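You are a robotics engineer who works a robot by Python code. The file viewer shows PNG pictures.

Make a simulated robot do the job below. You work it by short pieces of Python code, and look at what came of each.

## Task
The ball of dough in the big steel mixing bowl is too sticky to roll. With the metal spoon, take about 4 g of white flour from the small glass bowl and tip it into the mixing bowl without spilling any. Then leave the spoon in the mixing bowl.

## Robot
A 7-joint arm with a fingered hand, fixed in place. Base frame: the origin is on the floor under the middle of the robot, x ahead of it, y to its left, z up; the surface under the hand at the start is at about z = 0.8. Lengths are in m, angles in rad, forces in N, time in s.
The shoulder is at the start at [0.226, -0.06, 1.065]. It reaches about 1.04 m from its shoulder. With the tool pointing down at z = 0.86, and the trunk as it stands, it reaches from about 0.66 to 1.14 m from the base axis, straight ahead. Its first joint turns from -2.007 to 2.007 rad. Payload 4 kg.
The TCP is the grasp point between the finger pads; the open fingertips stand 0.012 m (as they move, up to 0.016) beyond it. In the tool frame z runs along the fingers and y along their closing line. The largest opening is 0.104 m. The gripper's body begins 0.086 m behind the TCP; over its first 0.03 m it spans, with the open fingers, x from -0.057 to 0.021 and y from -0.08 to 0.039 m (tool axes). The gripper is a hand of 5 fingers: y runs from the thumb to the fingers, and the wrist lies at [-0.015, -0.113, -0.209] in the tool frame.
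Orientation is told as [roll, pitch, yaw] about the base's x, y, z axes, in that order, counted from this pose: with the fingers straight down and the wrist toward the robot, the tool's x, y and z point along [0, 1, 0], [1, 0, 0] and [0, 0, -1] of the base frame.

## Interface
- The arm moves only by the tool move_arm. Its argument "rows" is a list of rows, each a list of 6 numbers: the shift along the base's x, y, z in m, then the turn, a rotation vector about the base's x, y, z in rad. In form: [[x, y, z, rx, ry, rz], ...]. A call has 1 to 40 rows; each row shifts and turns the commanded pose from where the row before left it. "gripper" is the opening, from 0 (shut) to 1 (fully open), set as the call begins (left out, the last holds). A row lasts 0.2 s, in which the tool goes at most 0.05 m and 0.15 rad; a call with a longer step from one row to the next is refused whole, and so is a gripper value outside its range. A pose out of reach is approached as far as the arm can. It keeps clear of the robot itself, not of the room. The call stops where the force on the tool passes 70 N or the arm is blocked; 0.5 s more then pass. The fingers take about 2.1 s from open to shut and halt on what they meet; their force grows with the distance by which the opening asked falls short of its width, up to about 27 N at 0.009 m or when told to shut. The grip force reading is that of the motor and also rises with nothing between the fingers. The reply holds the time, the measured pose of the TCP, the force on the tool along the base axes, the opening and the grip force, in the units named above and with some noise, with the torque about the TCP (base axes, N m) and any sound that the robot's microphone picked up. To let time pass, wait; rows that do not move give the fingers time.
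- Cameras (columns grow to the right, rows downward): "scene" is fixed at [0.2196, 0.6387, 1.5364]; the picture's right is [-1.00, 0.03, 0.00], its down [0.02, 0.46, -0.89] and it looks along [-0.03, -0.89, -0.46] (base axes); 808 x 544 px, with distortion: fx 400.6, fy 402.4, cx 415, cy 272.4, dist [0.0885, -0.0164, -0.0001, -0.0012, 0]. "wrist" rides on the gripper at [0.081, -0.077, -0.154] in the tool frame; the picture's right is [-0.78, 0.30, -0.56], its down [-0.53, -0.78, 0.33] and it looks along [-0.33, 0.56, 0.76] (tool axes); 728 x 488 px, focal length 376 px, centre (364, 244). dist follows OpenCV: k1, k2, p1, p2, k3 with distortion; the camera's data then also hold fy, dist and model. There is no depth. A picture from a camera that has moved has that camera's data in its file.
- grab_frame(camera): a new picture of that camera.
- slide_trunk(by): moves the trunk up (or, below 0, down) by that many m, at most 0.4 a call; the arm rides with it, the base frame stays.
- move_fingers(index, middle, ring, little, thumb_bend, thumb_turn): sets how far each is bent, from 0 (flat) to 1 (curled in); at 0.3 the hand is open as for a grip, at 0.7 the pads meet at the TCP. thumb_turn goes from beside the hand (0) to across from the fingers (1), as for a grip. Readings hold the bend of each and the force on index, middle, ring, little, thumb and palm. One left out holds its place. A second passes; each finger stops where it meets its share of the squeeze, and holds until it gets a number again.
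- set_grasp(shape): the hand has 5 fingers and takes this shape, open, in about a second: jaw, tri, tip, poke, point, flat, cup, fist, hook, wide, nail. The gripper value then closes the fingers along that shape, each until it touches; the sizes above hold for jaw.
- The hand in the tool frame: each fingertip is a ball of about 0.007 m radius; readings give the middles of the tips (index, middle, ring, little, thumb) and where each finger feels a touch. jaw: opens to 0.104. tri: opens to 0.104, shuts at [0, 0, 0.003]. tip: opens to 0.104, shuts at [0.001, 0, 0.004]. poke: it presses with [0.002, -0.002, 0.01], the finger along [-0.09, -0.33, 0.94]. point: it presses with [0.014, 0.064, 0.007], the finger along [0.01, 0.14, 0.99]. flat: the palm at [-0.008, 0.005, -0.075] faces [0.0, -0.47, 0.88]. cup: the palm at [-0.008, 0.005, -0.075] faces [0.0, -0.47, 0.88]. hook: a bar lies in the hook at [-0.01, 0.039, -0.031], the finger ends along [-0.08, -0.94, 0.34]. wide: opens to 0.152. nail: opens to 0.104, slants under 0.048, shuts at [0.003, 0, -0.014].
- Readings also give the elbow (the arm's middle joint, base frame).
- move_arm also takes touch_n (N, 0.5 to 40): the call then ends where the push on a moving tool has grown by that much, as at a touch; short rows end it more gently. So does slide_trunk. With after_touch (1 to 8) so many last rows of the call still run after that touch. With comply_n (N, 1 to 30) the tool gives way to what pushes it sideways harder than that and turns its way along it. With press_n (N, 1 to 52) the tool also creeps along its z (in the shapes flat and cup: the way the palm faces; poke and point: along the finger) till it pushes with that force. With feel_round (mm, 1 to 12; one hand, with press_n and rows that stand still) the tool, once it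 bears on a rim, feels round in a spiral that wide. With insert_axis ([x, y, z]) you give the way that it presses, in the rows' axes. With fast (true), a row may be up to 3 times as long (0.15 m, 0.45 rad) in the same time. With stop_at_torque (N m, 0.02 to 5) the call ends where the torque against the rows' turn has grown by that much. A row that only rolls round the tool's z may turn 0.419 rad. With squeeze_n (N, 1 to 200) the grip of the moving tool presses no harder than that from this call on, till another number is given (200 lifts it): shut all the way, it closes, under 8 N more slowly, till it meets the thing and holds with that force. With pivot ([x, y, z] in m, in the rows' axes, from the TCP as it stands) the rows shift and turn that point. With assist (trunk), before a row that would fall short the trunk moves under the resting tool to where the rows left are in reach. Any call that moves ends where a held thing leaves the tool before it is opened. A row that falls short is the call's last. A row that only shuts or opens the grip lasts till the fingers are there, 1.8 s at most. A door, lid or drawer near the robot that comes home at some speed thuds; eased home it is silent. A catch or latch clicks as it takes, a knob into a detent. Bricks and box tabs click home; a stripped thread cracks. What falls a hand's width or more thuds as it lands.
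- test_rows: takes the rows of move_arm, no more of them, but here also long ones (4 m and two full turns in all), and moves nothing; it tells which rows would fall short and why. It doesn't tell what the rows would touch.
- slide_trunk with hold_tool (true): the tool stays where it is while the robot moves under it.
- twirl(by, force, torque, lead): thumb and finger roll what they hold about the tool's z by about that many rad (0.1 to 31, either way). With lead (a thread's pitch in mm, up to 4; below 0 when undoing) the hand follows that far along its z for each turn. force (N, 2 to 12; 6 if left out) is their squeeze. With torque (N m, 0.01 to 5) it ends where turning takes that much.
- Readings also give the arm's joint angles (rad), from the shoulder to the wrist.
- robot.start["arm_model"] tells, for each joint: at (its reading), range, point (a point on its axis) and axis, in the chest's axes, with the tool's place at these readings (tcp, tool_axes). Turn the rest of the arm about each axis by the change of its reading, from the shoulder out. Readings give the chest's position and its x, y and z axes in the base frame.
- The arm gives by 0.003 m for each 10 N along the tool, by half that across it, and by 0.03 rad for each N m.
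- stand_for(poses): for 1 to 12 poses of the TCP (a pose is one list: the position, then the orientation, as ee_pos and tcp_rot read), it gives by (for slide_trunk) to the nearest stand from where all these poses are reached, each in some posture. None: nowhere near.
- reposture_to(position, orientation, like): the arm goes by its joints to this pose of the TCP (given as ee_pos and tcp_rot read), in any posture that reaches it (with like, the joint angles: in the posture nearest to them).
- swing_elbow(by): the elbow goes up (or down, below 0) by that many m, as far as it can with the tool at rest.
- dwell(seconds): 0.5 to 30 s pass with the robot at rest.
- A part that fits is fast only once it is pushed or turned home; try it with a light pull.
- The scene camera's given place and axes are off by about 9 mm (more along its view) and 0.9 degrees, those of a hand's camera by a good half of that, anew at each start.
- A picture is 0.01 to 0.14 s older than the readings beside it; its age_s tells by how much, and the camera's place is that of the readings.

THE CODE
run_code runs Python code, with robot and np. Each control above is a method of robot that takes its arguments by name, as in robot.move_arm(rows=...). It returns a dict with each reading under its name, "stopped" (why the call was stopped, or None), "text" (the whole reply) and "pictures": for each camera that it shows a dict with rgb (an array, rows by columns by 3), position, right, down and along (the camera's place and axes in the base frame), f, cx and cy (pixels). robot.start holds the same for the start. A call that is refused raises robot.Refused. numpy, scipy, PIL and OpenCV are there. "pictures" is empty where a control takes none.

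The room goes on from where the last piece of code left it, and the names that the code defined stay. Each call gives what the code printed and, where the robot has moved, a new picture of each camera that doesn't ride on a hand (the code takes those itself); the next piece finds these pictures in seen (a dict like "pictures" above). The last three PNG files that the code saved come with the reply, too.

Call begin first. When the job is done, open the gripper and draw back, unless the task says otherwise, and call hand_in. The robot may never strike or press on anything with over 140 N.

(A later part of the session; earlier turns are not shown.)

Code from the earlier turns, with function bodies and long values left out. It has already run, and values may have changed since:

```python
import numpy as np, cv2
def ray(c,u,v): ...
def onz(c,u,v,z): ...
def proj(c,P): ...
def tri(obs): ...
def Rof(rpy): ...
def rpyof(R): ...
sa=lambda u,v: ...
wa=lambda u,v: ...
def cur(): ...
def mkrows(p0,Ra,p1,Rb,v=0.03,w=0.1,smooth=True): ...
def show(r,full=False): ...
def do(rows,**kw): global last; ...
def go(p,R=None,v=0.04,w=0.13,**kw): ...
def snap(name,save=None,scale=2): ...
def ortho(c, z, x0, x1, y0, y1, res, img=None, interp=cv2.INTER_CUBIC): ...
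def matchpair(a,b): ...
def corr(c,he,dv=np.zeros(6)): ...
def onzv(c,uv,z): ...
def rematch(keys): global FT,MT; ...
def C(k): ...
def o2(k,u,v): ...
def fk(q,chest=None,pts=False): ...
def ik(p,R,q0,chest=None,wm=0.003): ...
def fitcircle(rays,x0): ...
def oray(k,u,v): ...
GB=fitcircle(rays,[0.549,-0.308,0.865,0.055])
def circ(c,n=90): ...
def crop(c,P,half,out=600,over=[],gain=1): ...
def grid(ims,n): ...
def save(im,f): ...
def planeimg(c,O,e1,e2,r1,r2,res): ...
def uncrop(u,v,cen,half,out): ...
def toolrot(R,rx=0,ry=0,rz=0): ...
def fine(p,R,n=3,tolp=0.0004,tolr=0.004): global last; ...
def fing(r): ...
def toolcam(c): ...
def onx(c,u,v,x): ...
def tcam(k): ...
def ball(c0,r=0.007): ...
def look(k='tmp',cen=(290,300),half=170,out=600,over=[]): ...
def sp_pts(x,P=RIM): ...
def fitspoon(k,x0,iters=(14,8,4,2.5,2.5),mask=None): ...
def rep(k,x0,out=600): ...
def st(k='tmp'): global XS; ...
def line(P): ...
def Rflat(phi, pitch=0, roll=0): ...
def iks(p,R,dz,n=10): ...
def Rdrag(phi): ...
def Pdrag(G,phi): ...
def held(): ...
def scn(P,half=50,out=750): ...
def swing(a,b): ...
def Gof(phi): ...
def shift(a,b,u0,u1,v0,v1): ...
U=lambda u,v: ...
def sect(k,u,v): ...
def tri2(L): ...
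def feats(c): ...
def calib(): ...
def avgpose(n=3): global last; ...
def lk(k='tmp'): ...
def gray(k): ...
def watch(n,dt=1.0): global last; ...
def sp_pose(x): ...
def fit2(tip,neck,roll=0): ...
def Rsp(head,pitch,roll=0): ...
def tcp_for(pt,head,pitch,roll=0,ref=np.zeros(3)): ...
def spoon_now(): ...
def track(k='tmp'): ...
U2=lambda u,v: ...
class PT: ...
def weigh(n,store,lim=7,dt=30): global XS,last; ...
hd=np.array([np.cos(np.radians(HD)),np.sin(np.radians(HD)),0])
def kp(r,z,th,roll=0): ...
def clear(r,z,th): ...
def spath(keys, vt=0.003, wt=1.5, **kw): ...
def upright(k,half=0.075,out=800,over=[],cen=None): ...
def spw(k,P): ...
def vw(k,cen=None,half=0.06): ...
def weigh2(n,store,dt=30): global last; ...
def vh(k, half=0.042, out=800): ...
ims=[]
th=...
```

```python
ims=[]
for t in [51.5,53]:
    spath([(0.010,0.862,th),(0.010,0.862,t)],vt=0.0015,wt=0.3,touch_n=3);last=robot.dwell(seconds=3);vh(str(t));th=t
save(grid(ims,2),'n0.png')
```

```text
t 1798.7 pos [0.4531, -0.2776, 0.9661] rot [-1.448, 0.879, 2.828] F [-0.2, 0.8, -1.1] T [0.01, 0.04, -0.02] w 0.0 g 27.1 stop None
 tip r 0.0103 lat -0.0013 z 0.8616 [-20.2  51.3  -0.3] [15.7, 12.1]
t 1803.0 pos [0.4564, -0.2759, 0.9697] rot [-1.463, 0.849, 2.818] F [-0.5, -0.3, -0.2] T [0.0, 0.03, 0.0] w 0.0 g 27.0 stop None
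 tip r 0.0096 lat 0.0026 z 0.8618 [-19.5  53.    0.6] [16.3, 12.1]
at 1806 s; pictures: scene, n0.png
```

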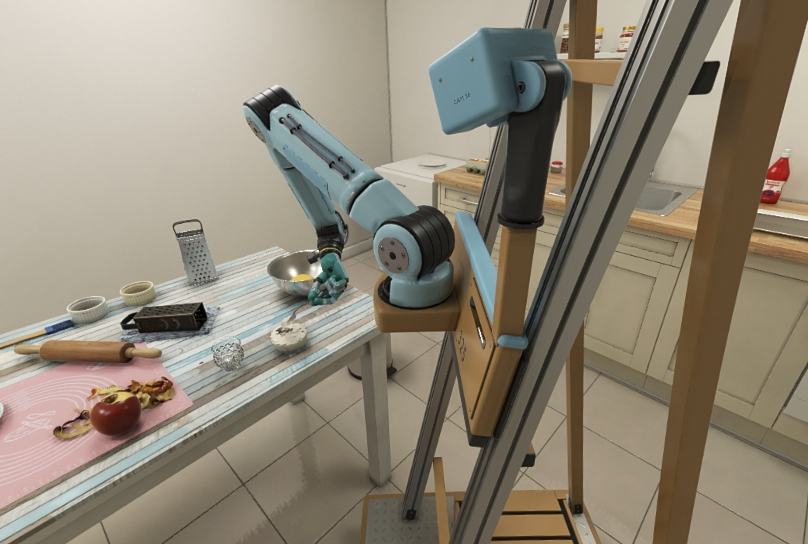

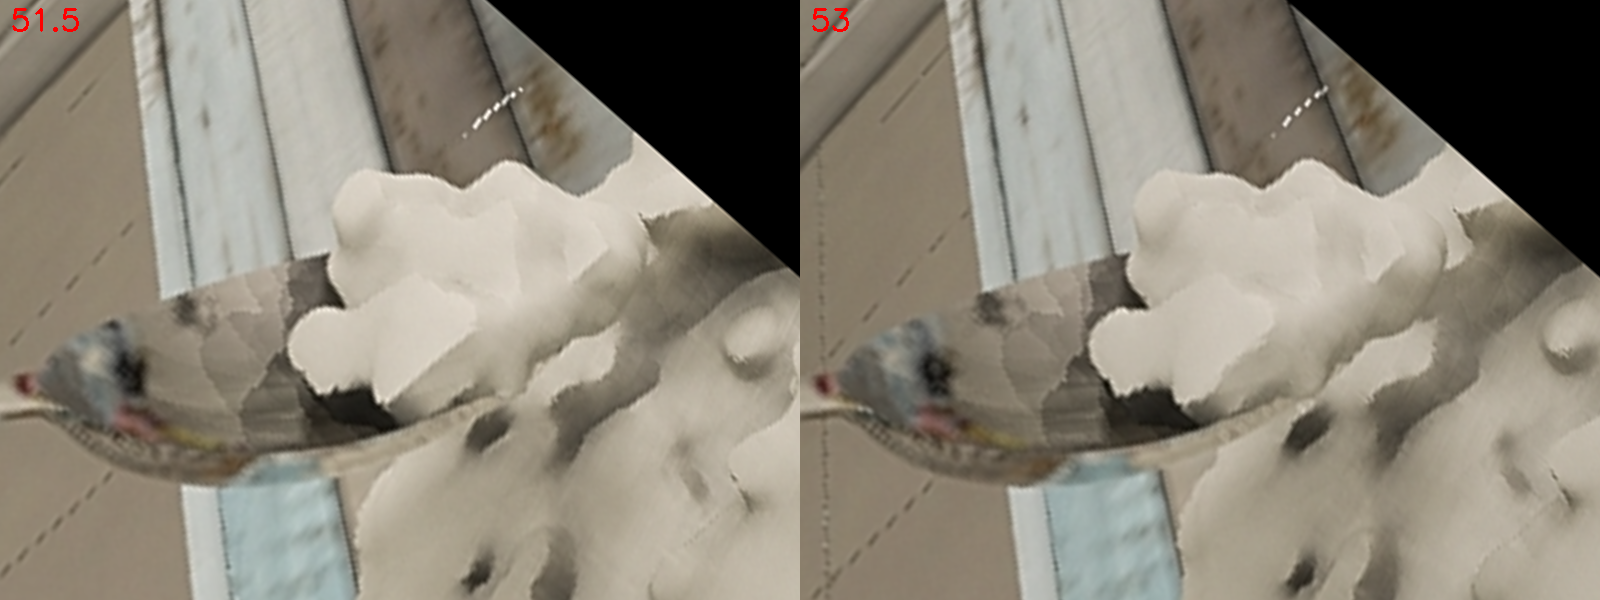

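```python
ims=[]
for t in [54.5,56]:
    spath([(0.008,0.861,th),(0.008,0.861,t)],vt=0.0015,wt=0.3,touch_n=3);last=robot.dwell(seconds=3);vh(str(t));th=t
save(grid(ims,2),'n0.png')
```

```text
t 1807.3 pos [0.4576, -0.2785, 0.9715] rot [-1.448, 0.824, 2.823] F [-0.5, 0.5, -1.2] T [-0.02, 0.03, -0.03] w 0.0 g 27.0 stop None
 tip r 0.009 lat -0.0013 z 0.861 [-20.6  54.4  -0.5] [16.2, 12.1]
t 1811.8 pos [0.4591, -0.2779, 0.9749] rot [-1.459, 0.791, 2.821] F [0.9, 0.1, -0.1] T [0.04, 0.01, -0.03] w 0.0 g 27.2 stop None
 tip r 0.0064 lat 0.0011 z 0.8609 [-19.8  56.3   0.2] [15.8, 12.1]
at 1815 s; pictures: scene, n0.png
```

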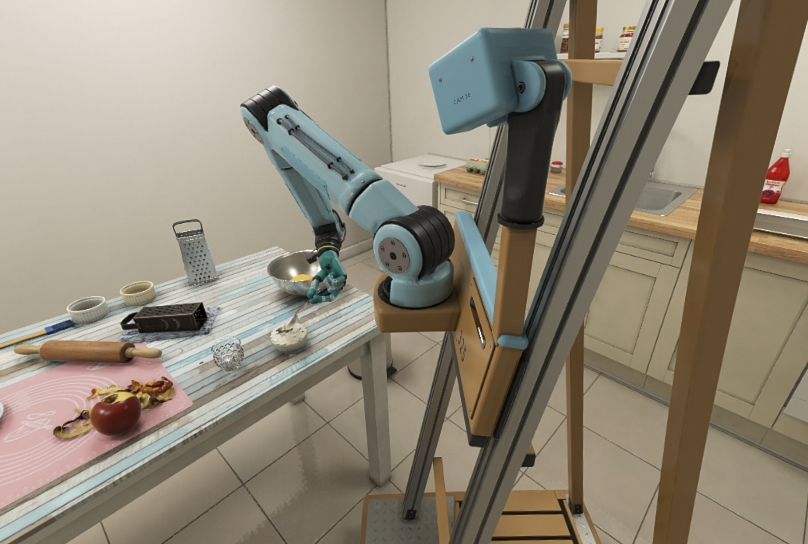

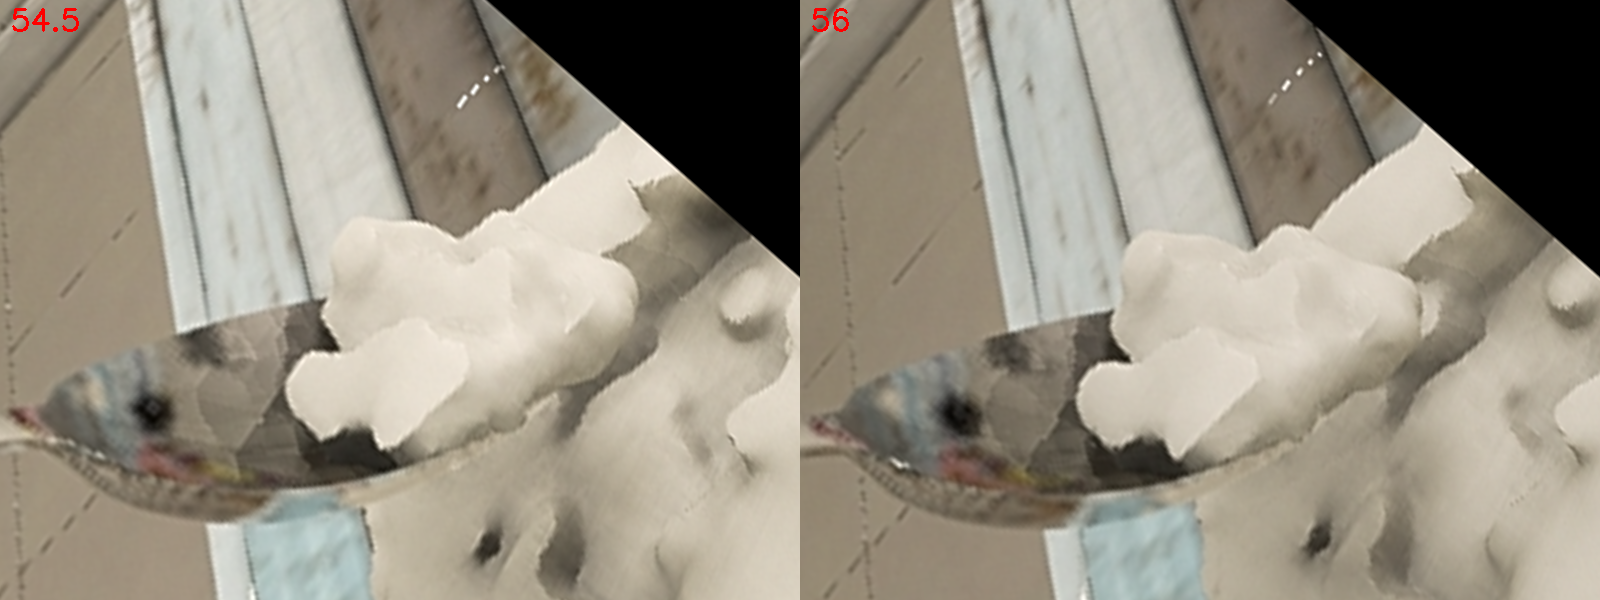

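```python
ims=[]
for t in [57.5,59]:
    spath([(0.008,0.861,th),(0.008,0.861,t)],vt=0.0015,wt=0.3,touch_n=3);last=robot.dwell(seconds=3);vh(str(t));th=t
save(grid(ims,2),'n0.png')
```

```text
t 1816.5 pos [0.4623, -0.2806, 0.9762] rot [-1.459, 0.776, 2.821] F [-0.8, 0.9, -1.1] T [-0.04, 0.08, 0.01] w 0.0 g 26.5 stop None
 tip r 0.0086 lat -0.0003 z 0.8607 [-19.8  57.2   0.2] [14.5, 12.8]
t 1820.8 pos [0.4658, -0.281, 0.9807] rot [-1.451, 0.747, 2.824] F [-0.5, 0.2, -1.2] T [0.02, 0.03, 0.01] w 0.0 g 27.1 stop None
 tip r 0.0087 lat -0.0006 z 0.8623 [-20.6  58.8  -0.6] [14.4, 12.4]
at 1824 s; pictures: scene, n0.png
```

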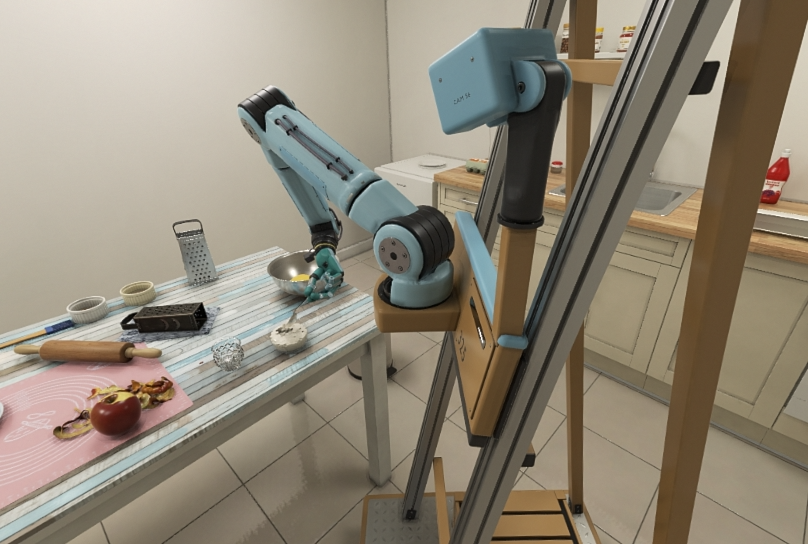

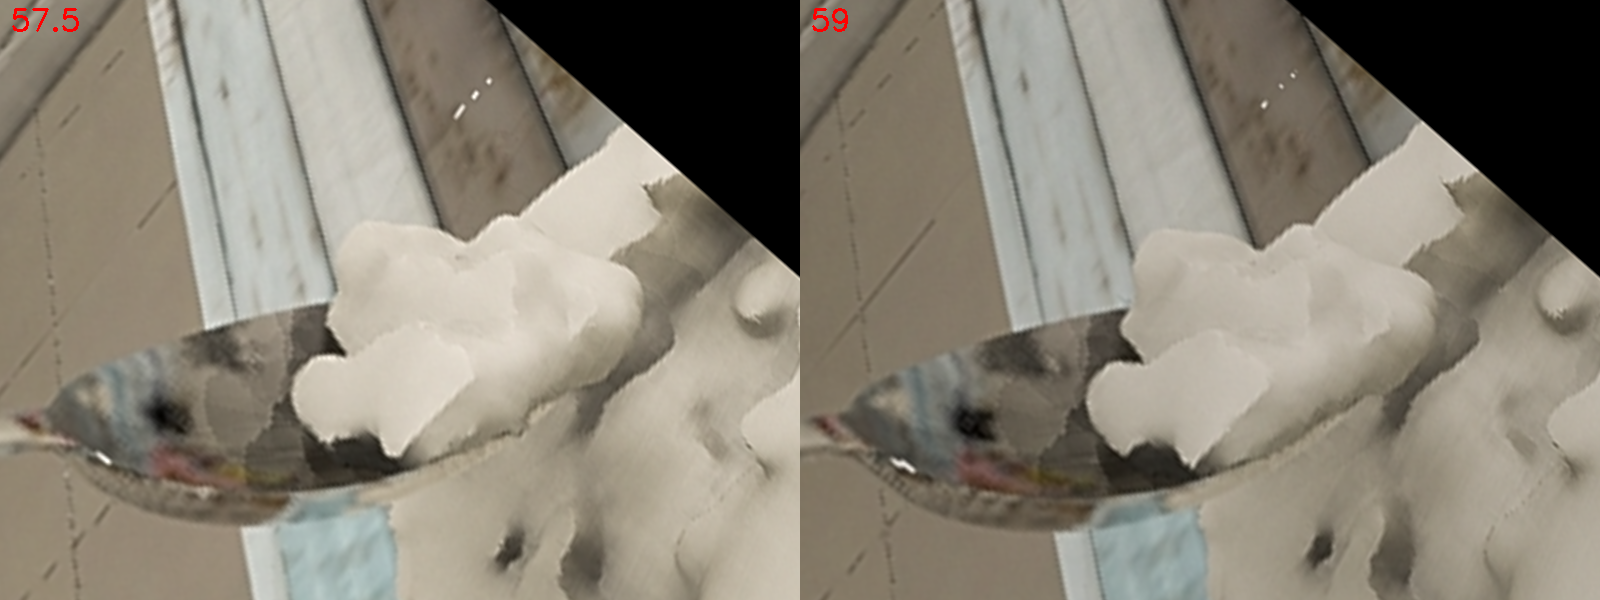

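```python
ims=[]
for t in [61,63]:
    spath([(0.008,0.861,th),(0.008,0.861,t)],vt=0.0015,wt=0.3,touch_n=3);last=robot.dwell(seconds=3);vh(str(t));th=t
save(grid(ims,2),'n0.png')
```

```text
t 1825.5 pos [0.4699, -0.2829, 0.9826] rot [-1.465, 0.708, 2.815] F [0.0, 0.3, -1.1] T [0.01, 0.01, -0.01] w 0.0 g 27.0 stop None
 tip r 0.0085 lat 0.0002 z 0.8605 [-19.6  61.1   0.5] [16.2, 12.0]
t 1830.2 pos [0.4735, -0.2848, 0.9859] rot [-1.455, 0.677, 2.823] F [-0.3, 0.6, -0.5] T [0.0, 0.01, -0.01] w 0.0 g 26.5 stop None
 tip r 0.0087 lat -0.0012 z 0.861 [-20.4  62.8  -0.5] [16.5, 11.7]
at 1834 s; pictures: scene, n0.png
```

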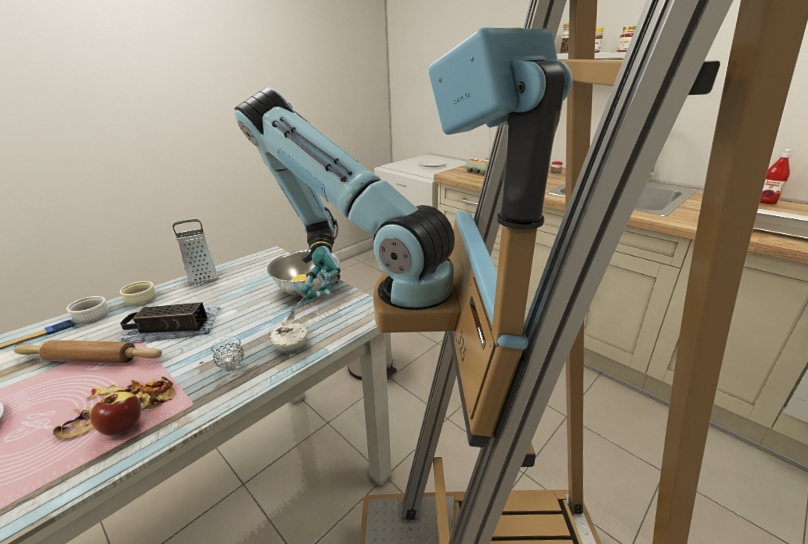

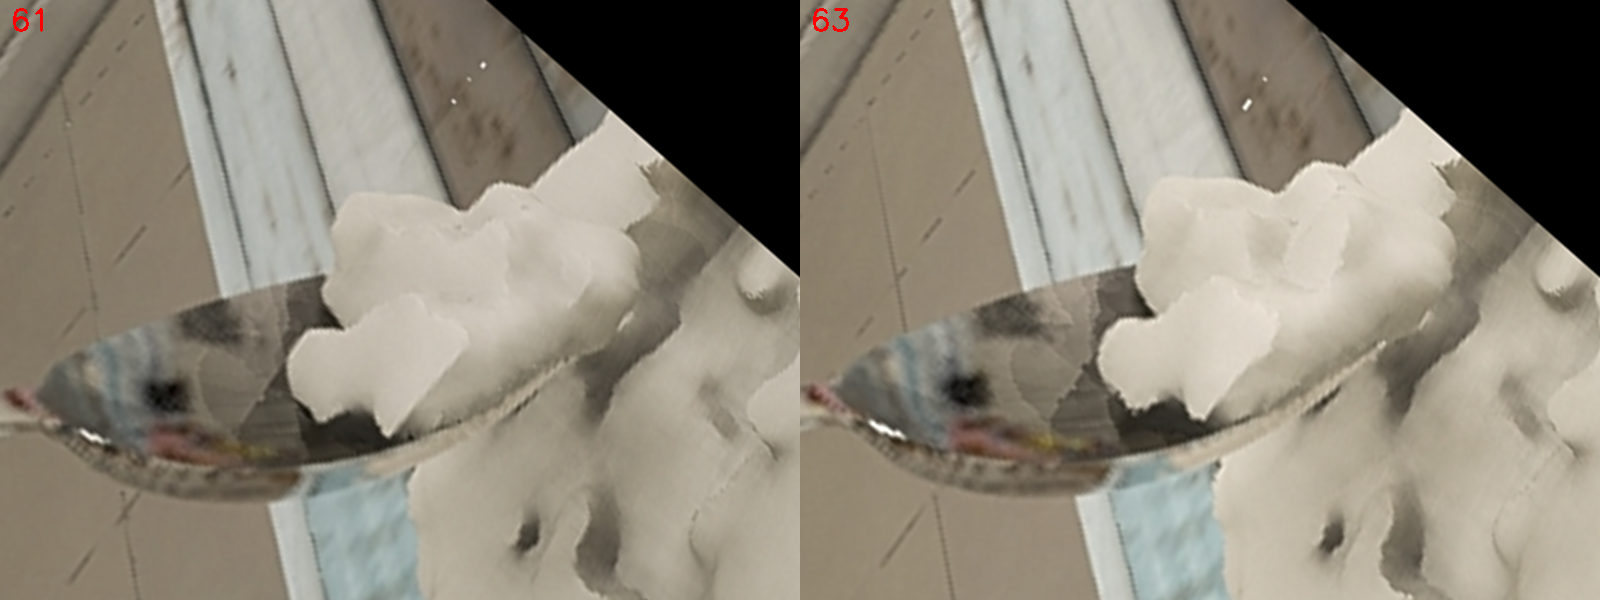

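```python
ims=[]
last=robot.dwell(seconds=5);vh('63b')
for t in [64]:
    spath([(0.008,0.861,th),(0.008,0.861,t)],vt=0.0015,wt=0.3,touch_n=3);last=robot.dwell(seconds=3);vh(str(t));th=t
save(grid(ims,2),'n0.png')
```

```text
t 1839.8 pos [0.474, -0.2835, 0.9883] rot [-1.47, 0.654, 2.813] F [-0.4, 0.4, -0.5] T [0.01, 0.03, 0.03] w 0.0 g 26.8 stop None
 tip r 0.0058 lat 0.0015 z 0.8614 [-19.2  64.2   0.9] [15.7, 11.9]
at 1843 s; pictures: scene, n0.png
```

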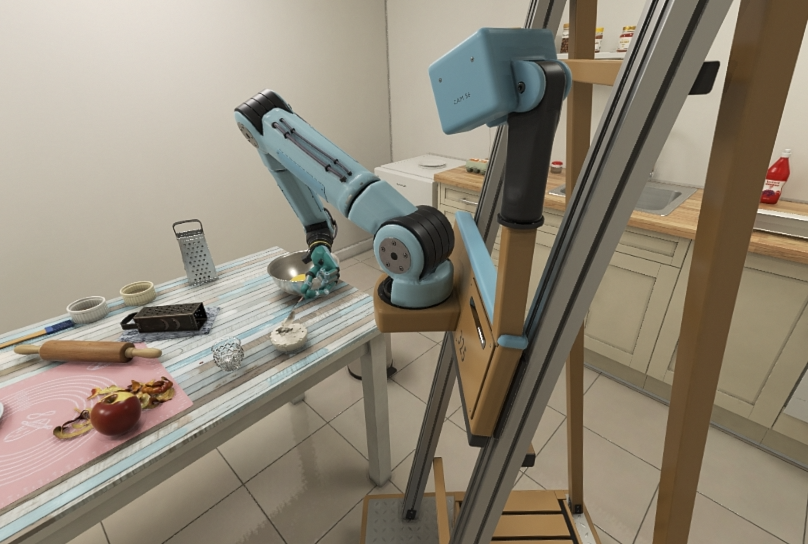

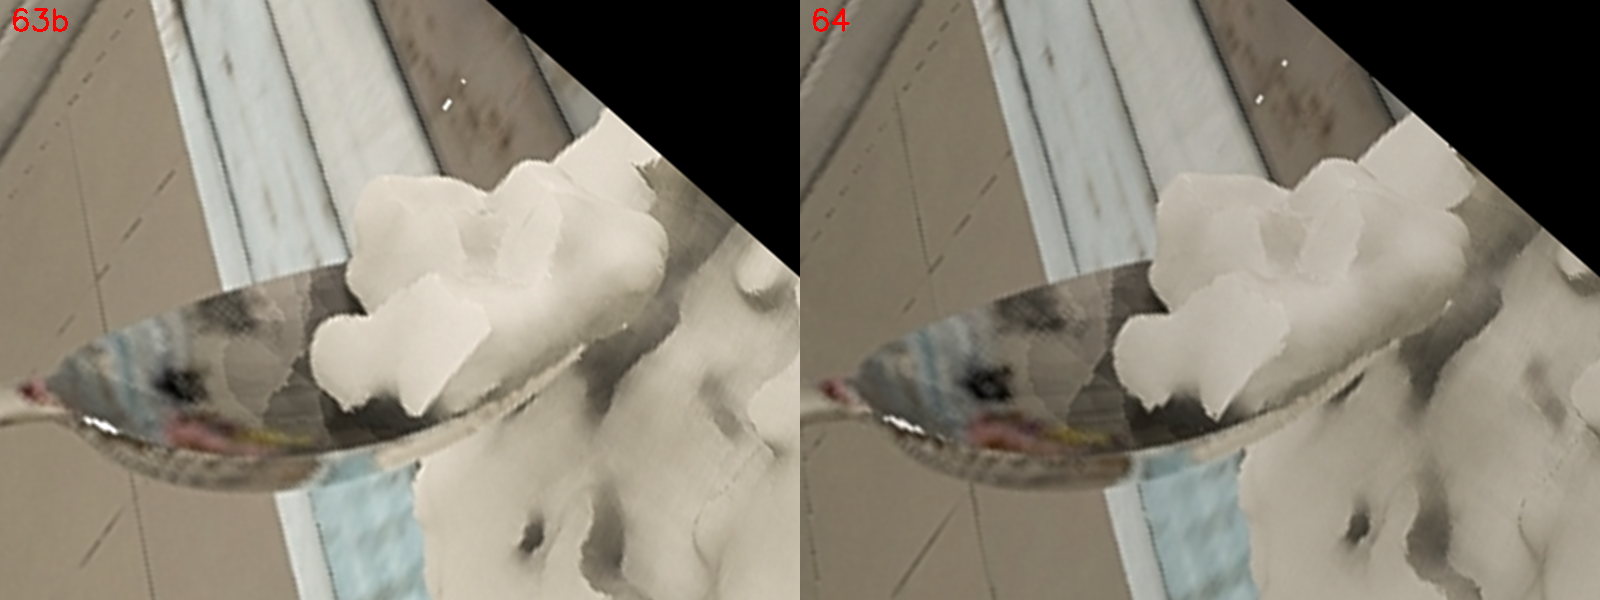

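```python
ims=[]
for t in [66,68]:
    spath([(0.008,0.861,th),(0.008,0.861,t)],vt=0.0015,wt=0.3,touch_n=3);last=robot.dwell(seconds=3);vh(str(t));th=t
save(grid(ims,2),'n0.png')
```

```text
t 1844.4 pos [0.4799, -0.2858, 0.9906] rot [-1.458, 0.626, 2.82] F [-0.1, -0.4, -0.5] T [-0.01, 0.02, -0.02] w 0.0 g 27.6 stop None
 tip r 0.0086 lat 0.0 z 0.8613 [-20.4  65.8  -0.5] [15.3, 12.1]
t 1849.2 pos [0.4857, -0.2895, 0.9937] rot [-1.457, 0.581, 2.821] F [0.5, -0.7, -0.7] T [0.0, 0.05, -0.02] w 0.0 g 26.4 stop None
 tip r 0.0094 lat -0.0017 z 0.8608 [-20.8  68.3  -0.9] [14.0, 13.1]
at 1852 s; pictures: scene, n0.png
```

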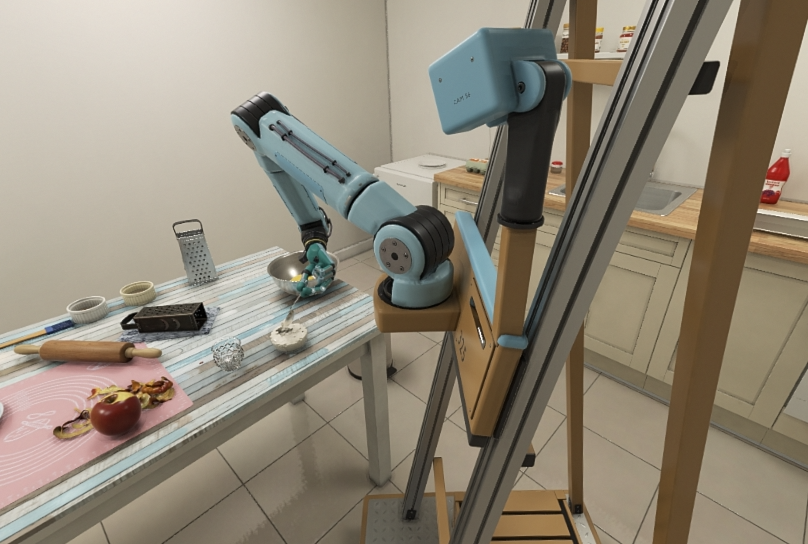

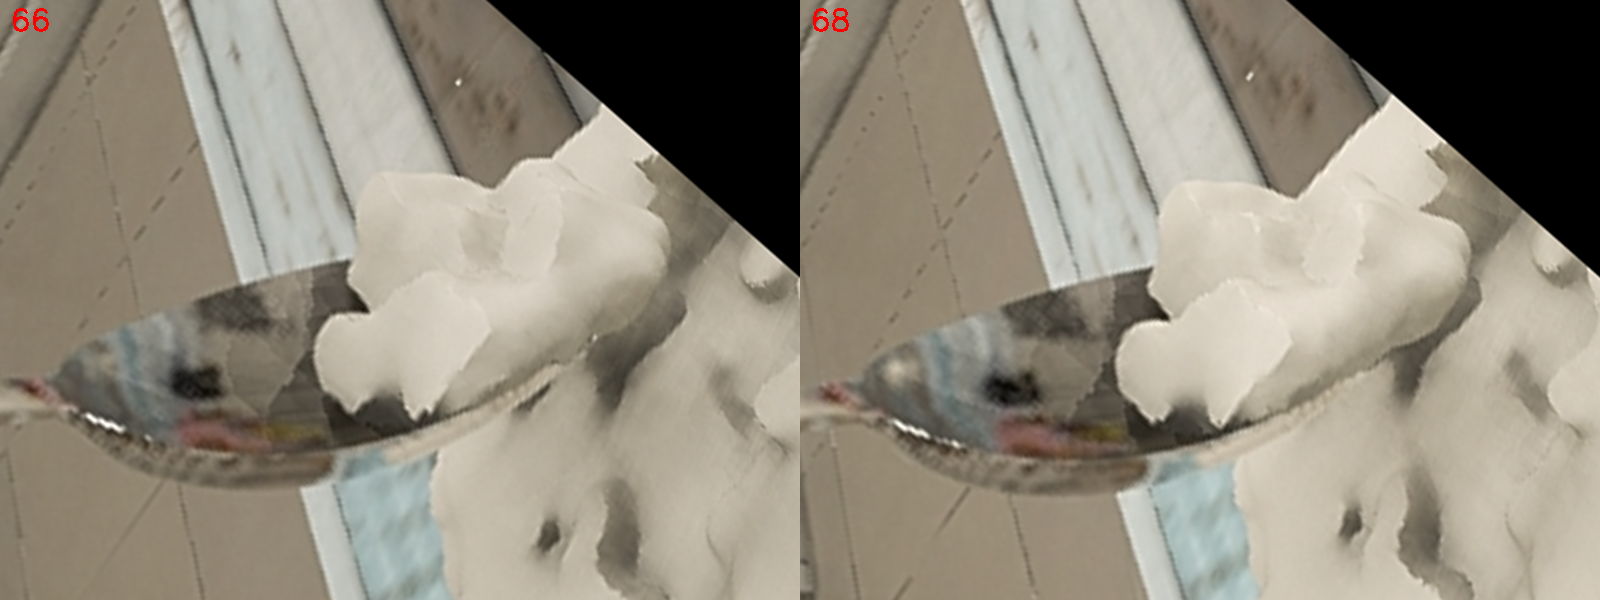

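```python
ims=[]
spath([(0.008,0.861,th),(0.014,0.863,32)],vt=0.0015,wt=1.0,touch_n=3);th=32;last=robot.dwell(seconds=1);vh('32')
def jolt(a,th,n=1):
    ax=-(np.cos(np.radians(th))*hd+np.sin(np.radians(th))*np.array([0,0,-1.]))
    r=[list(ax*a)+[0,0,0],list(-ax*a)+[0,0,0]]*n+[[0]*6]*3
    do(r);show(last);print(last['finger forces'])
jolt(0.015,th);last=robot.dwell(seconds=1);vh('32j15')
save(grid(ims,2),'n0.png')
```

```text
t 1860.0 pos [0.431, -0.2679, 0.9241] rot [-1.442, 1.216, 2.834] F [-0.2, -0.3, 0.2] T [0.03, 0.06, 0.01] w 0.0 g 27.4 stop None
 tip r 0.0145 lat 0.0012 z 0.8625 [-19.7  32.    0.5] [13.8, 12.0]
t 1862.8 pos [0.4289, -0.2679, 0.9248] rot [-1.442, 1.216, 2.834] F [-0.2, 0.6, -0.5] T [0.04, -0.02, -0.02] w 0.0 g 27.0 stop None
[15.1, 10.9, 0.1, 0.1, 25.6, 0.0]
at 1864 s; pictures: scene, n0.png
```

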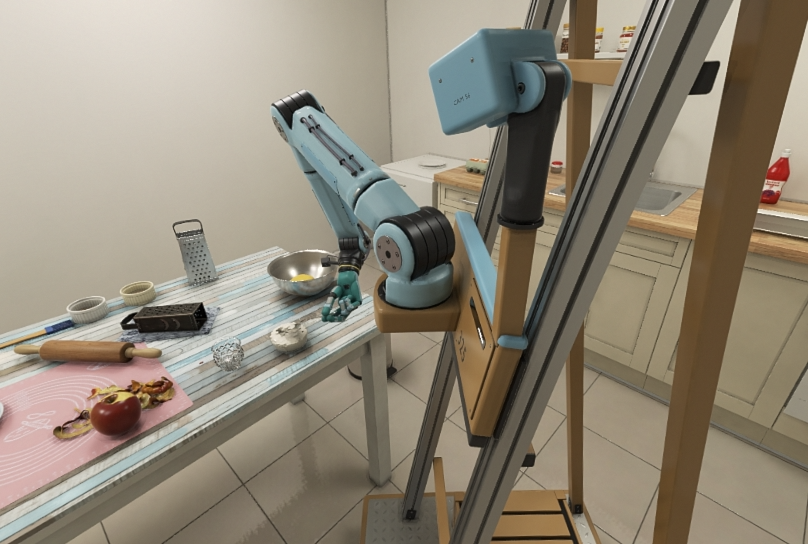

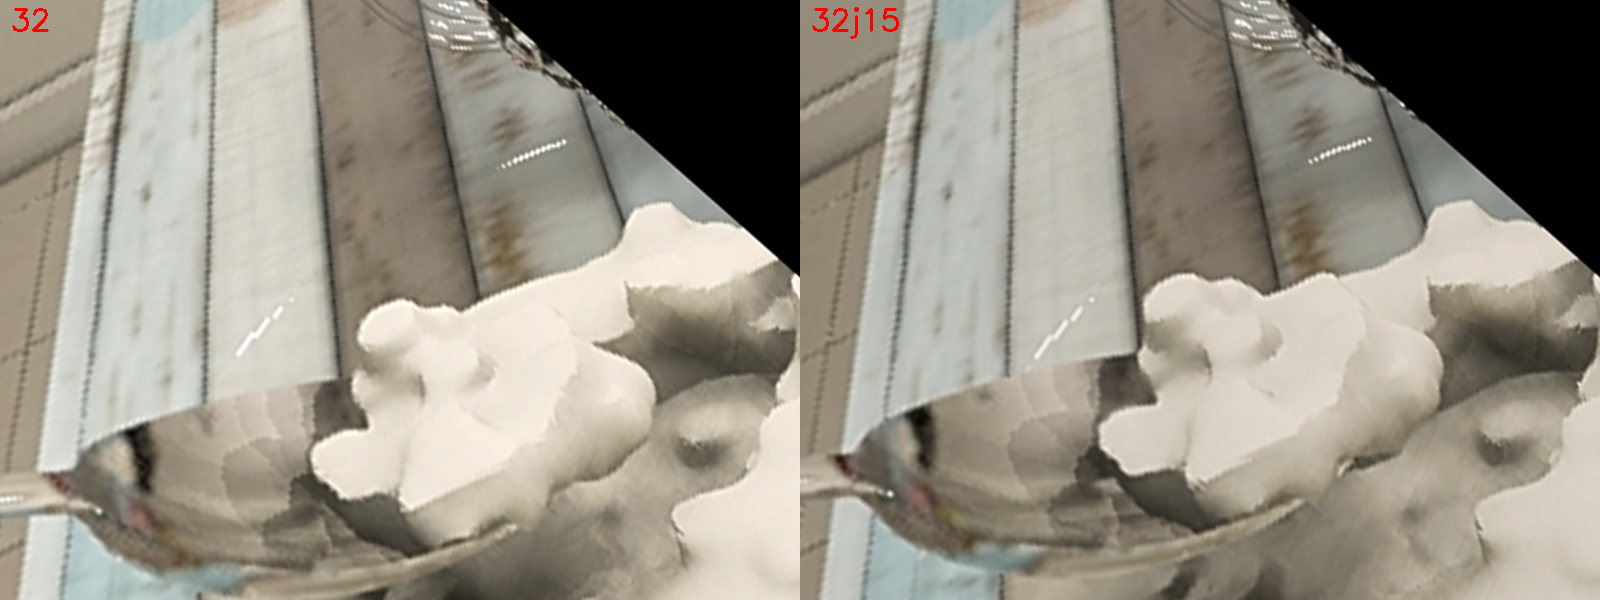

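```python
ims=[]
spath([(0.014,0.863,32),(0.010,0.863,64)],vt=0.0015,wt=1.0,touch_n=3);th=64;last=robot.dwell(seconds=1);vh('64')
for t in [68,70]:
    spath([(0.010,0.863,th),(0.010,0.863,t)],vt=0.0015,wt=0.3,touch_n=3);last=robot.dwell(seconds=2);vh(str(t));th=t
ims.append(upright(str(t),0.07,800))
save(grid(ims,2),'n0.png')
```

```text
t 1870.6 pos [0.4767, -0.2846, 0.989] rot [-1.46, 0.665, 2.822] F [-0.6, -0.1, -0.9] T [0.0, 0.04, 0.01] w 0.0 g 27.1 stop None
 tip r 0.0101 lat 0.0007 z 0.863 [-19.9  63.5  -0.1] [16.0, 11.2]
t 1874.9 pos [0.4868, -0.2881, 0.9958] rot [-1.456, 0.586, 2.823] F [-0.6, -0.5, 0.3] T [0.0, 0.02, 0.02] w 0.0 g 27.5 stop None
 tip r 0.0106 lat 0.0 z 0.8633 [-20.8  68.   -0.9] [15.9, 11.4]
t 1879.9 pos [0.49, -0.2907, 0.9977] rot [-1.462, 0.553, 2.813] F [0.0, -0.3, -0.1] T [0.02, 0.0, -0.02] w 0.0 g 27.2 stop None
 tip r 0.0101 lat -0.0013 z 0.8627 [-20.6  69.9  -0.3] [14.6, 12.0]
at 1882 s; pictures: scene, n0.png
```

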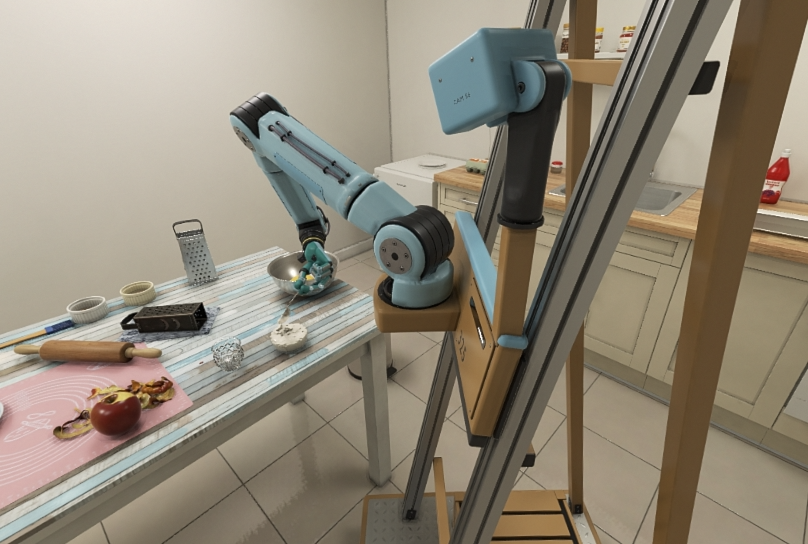

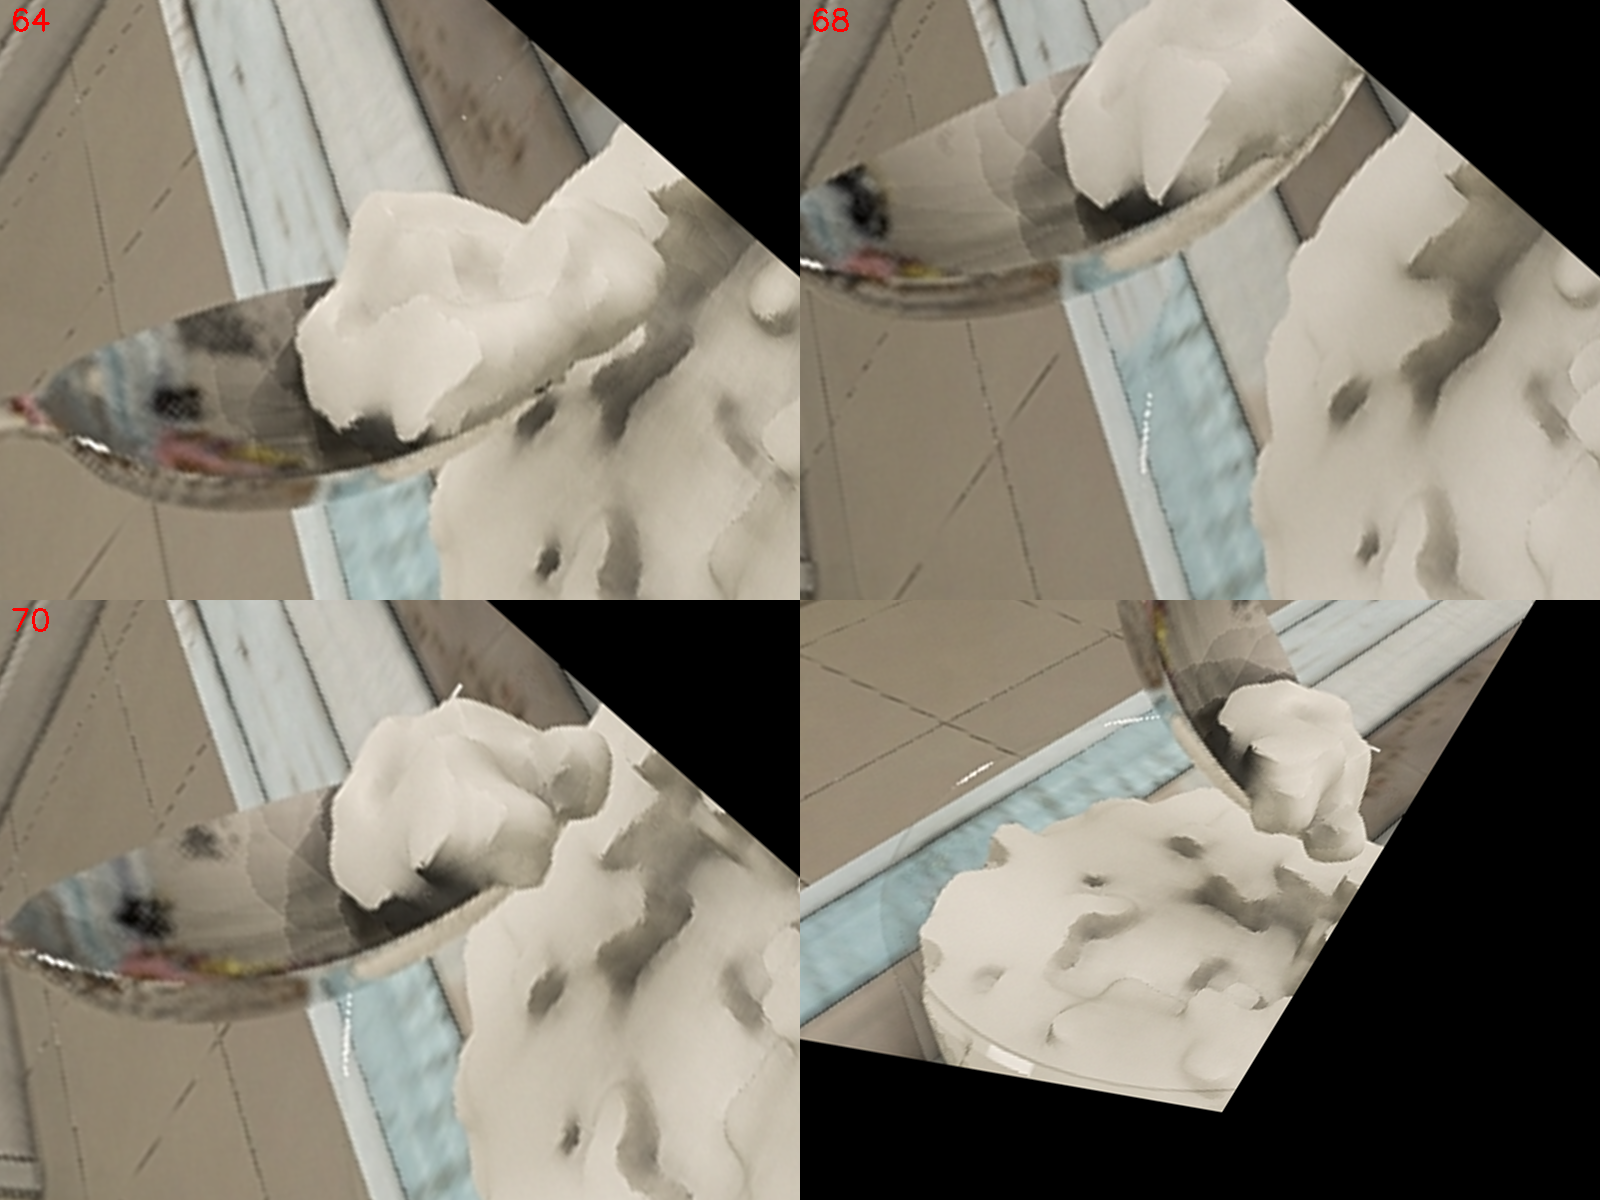

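```python
ims=[]
spath([(0.010,0.863,70),(0.012,0.864,40)],vt=0.0015,wt=2.0,touch_n=3);vh('40')
spath([(0.012,0.864,40),(0.014,0.868,18),(0.018,0.893,0)],vt=0.002,wt=1.2,touch_n=3);th=0;last=robot.dwell(seconds=1);vh('L2')
ims.append(upright('40',0.1,800));ims.append(upright('L2',0.1,800))
save(grid(ims,2),'n0.png')
fr=[robot.grab_frame(camera='scene')['pictures']['scene'] for i in range(5)]
s=dict(fr[0]);s['rgb']=np.mean([f['rgb'].astype(float) for f in fr],0).astype(np.uint8)
save(crop(s,np.array([GB[0],GB[1],0.82]),70,1120),'c.png')
snap('L2',save='w.png')
```

```text
t 1885.5 pos [0.4376, -0.2706, 0.9456] rot [-1.443, 1.065, 2.836] F [0.1, -0.6, -0.4] T [0.03, 0.02, 0.01] w 0.0 g 27.3 stop None
 tip r 0.0107 lat 0.0009 z 0.8636 [-19.7  40.6   0.1] [15.2, 10.8]
t 1893.0 pos [0.424, -0.2648, 0.8705] rot [1.565, 1.369, -0.447] F [0.7, 0.1, 1.4] T [0.01, 0.06, -0.01] w 0.0 g 27.2 stop None
 tip r 0.0182 lat 0.0017 z 0.8922 [-19.8   0.1   0. ] [17.3, 10.4]
at 1894 s; pictures: scene, n0.png, c.png, w.png
```

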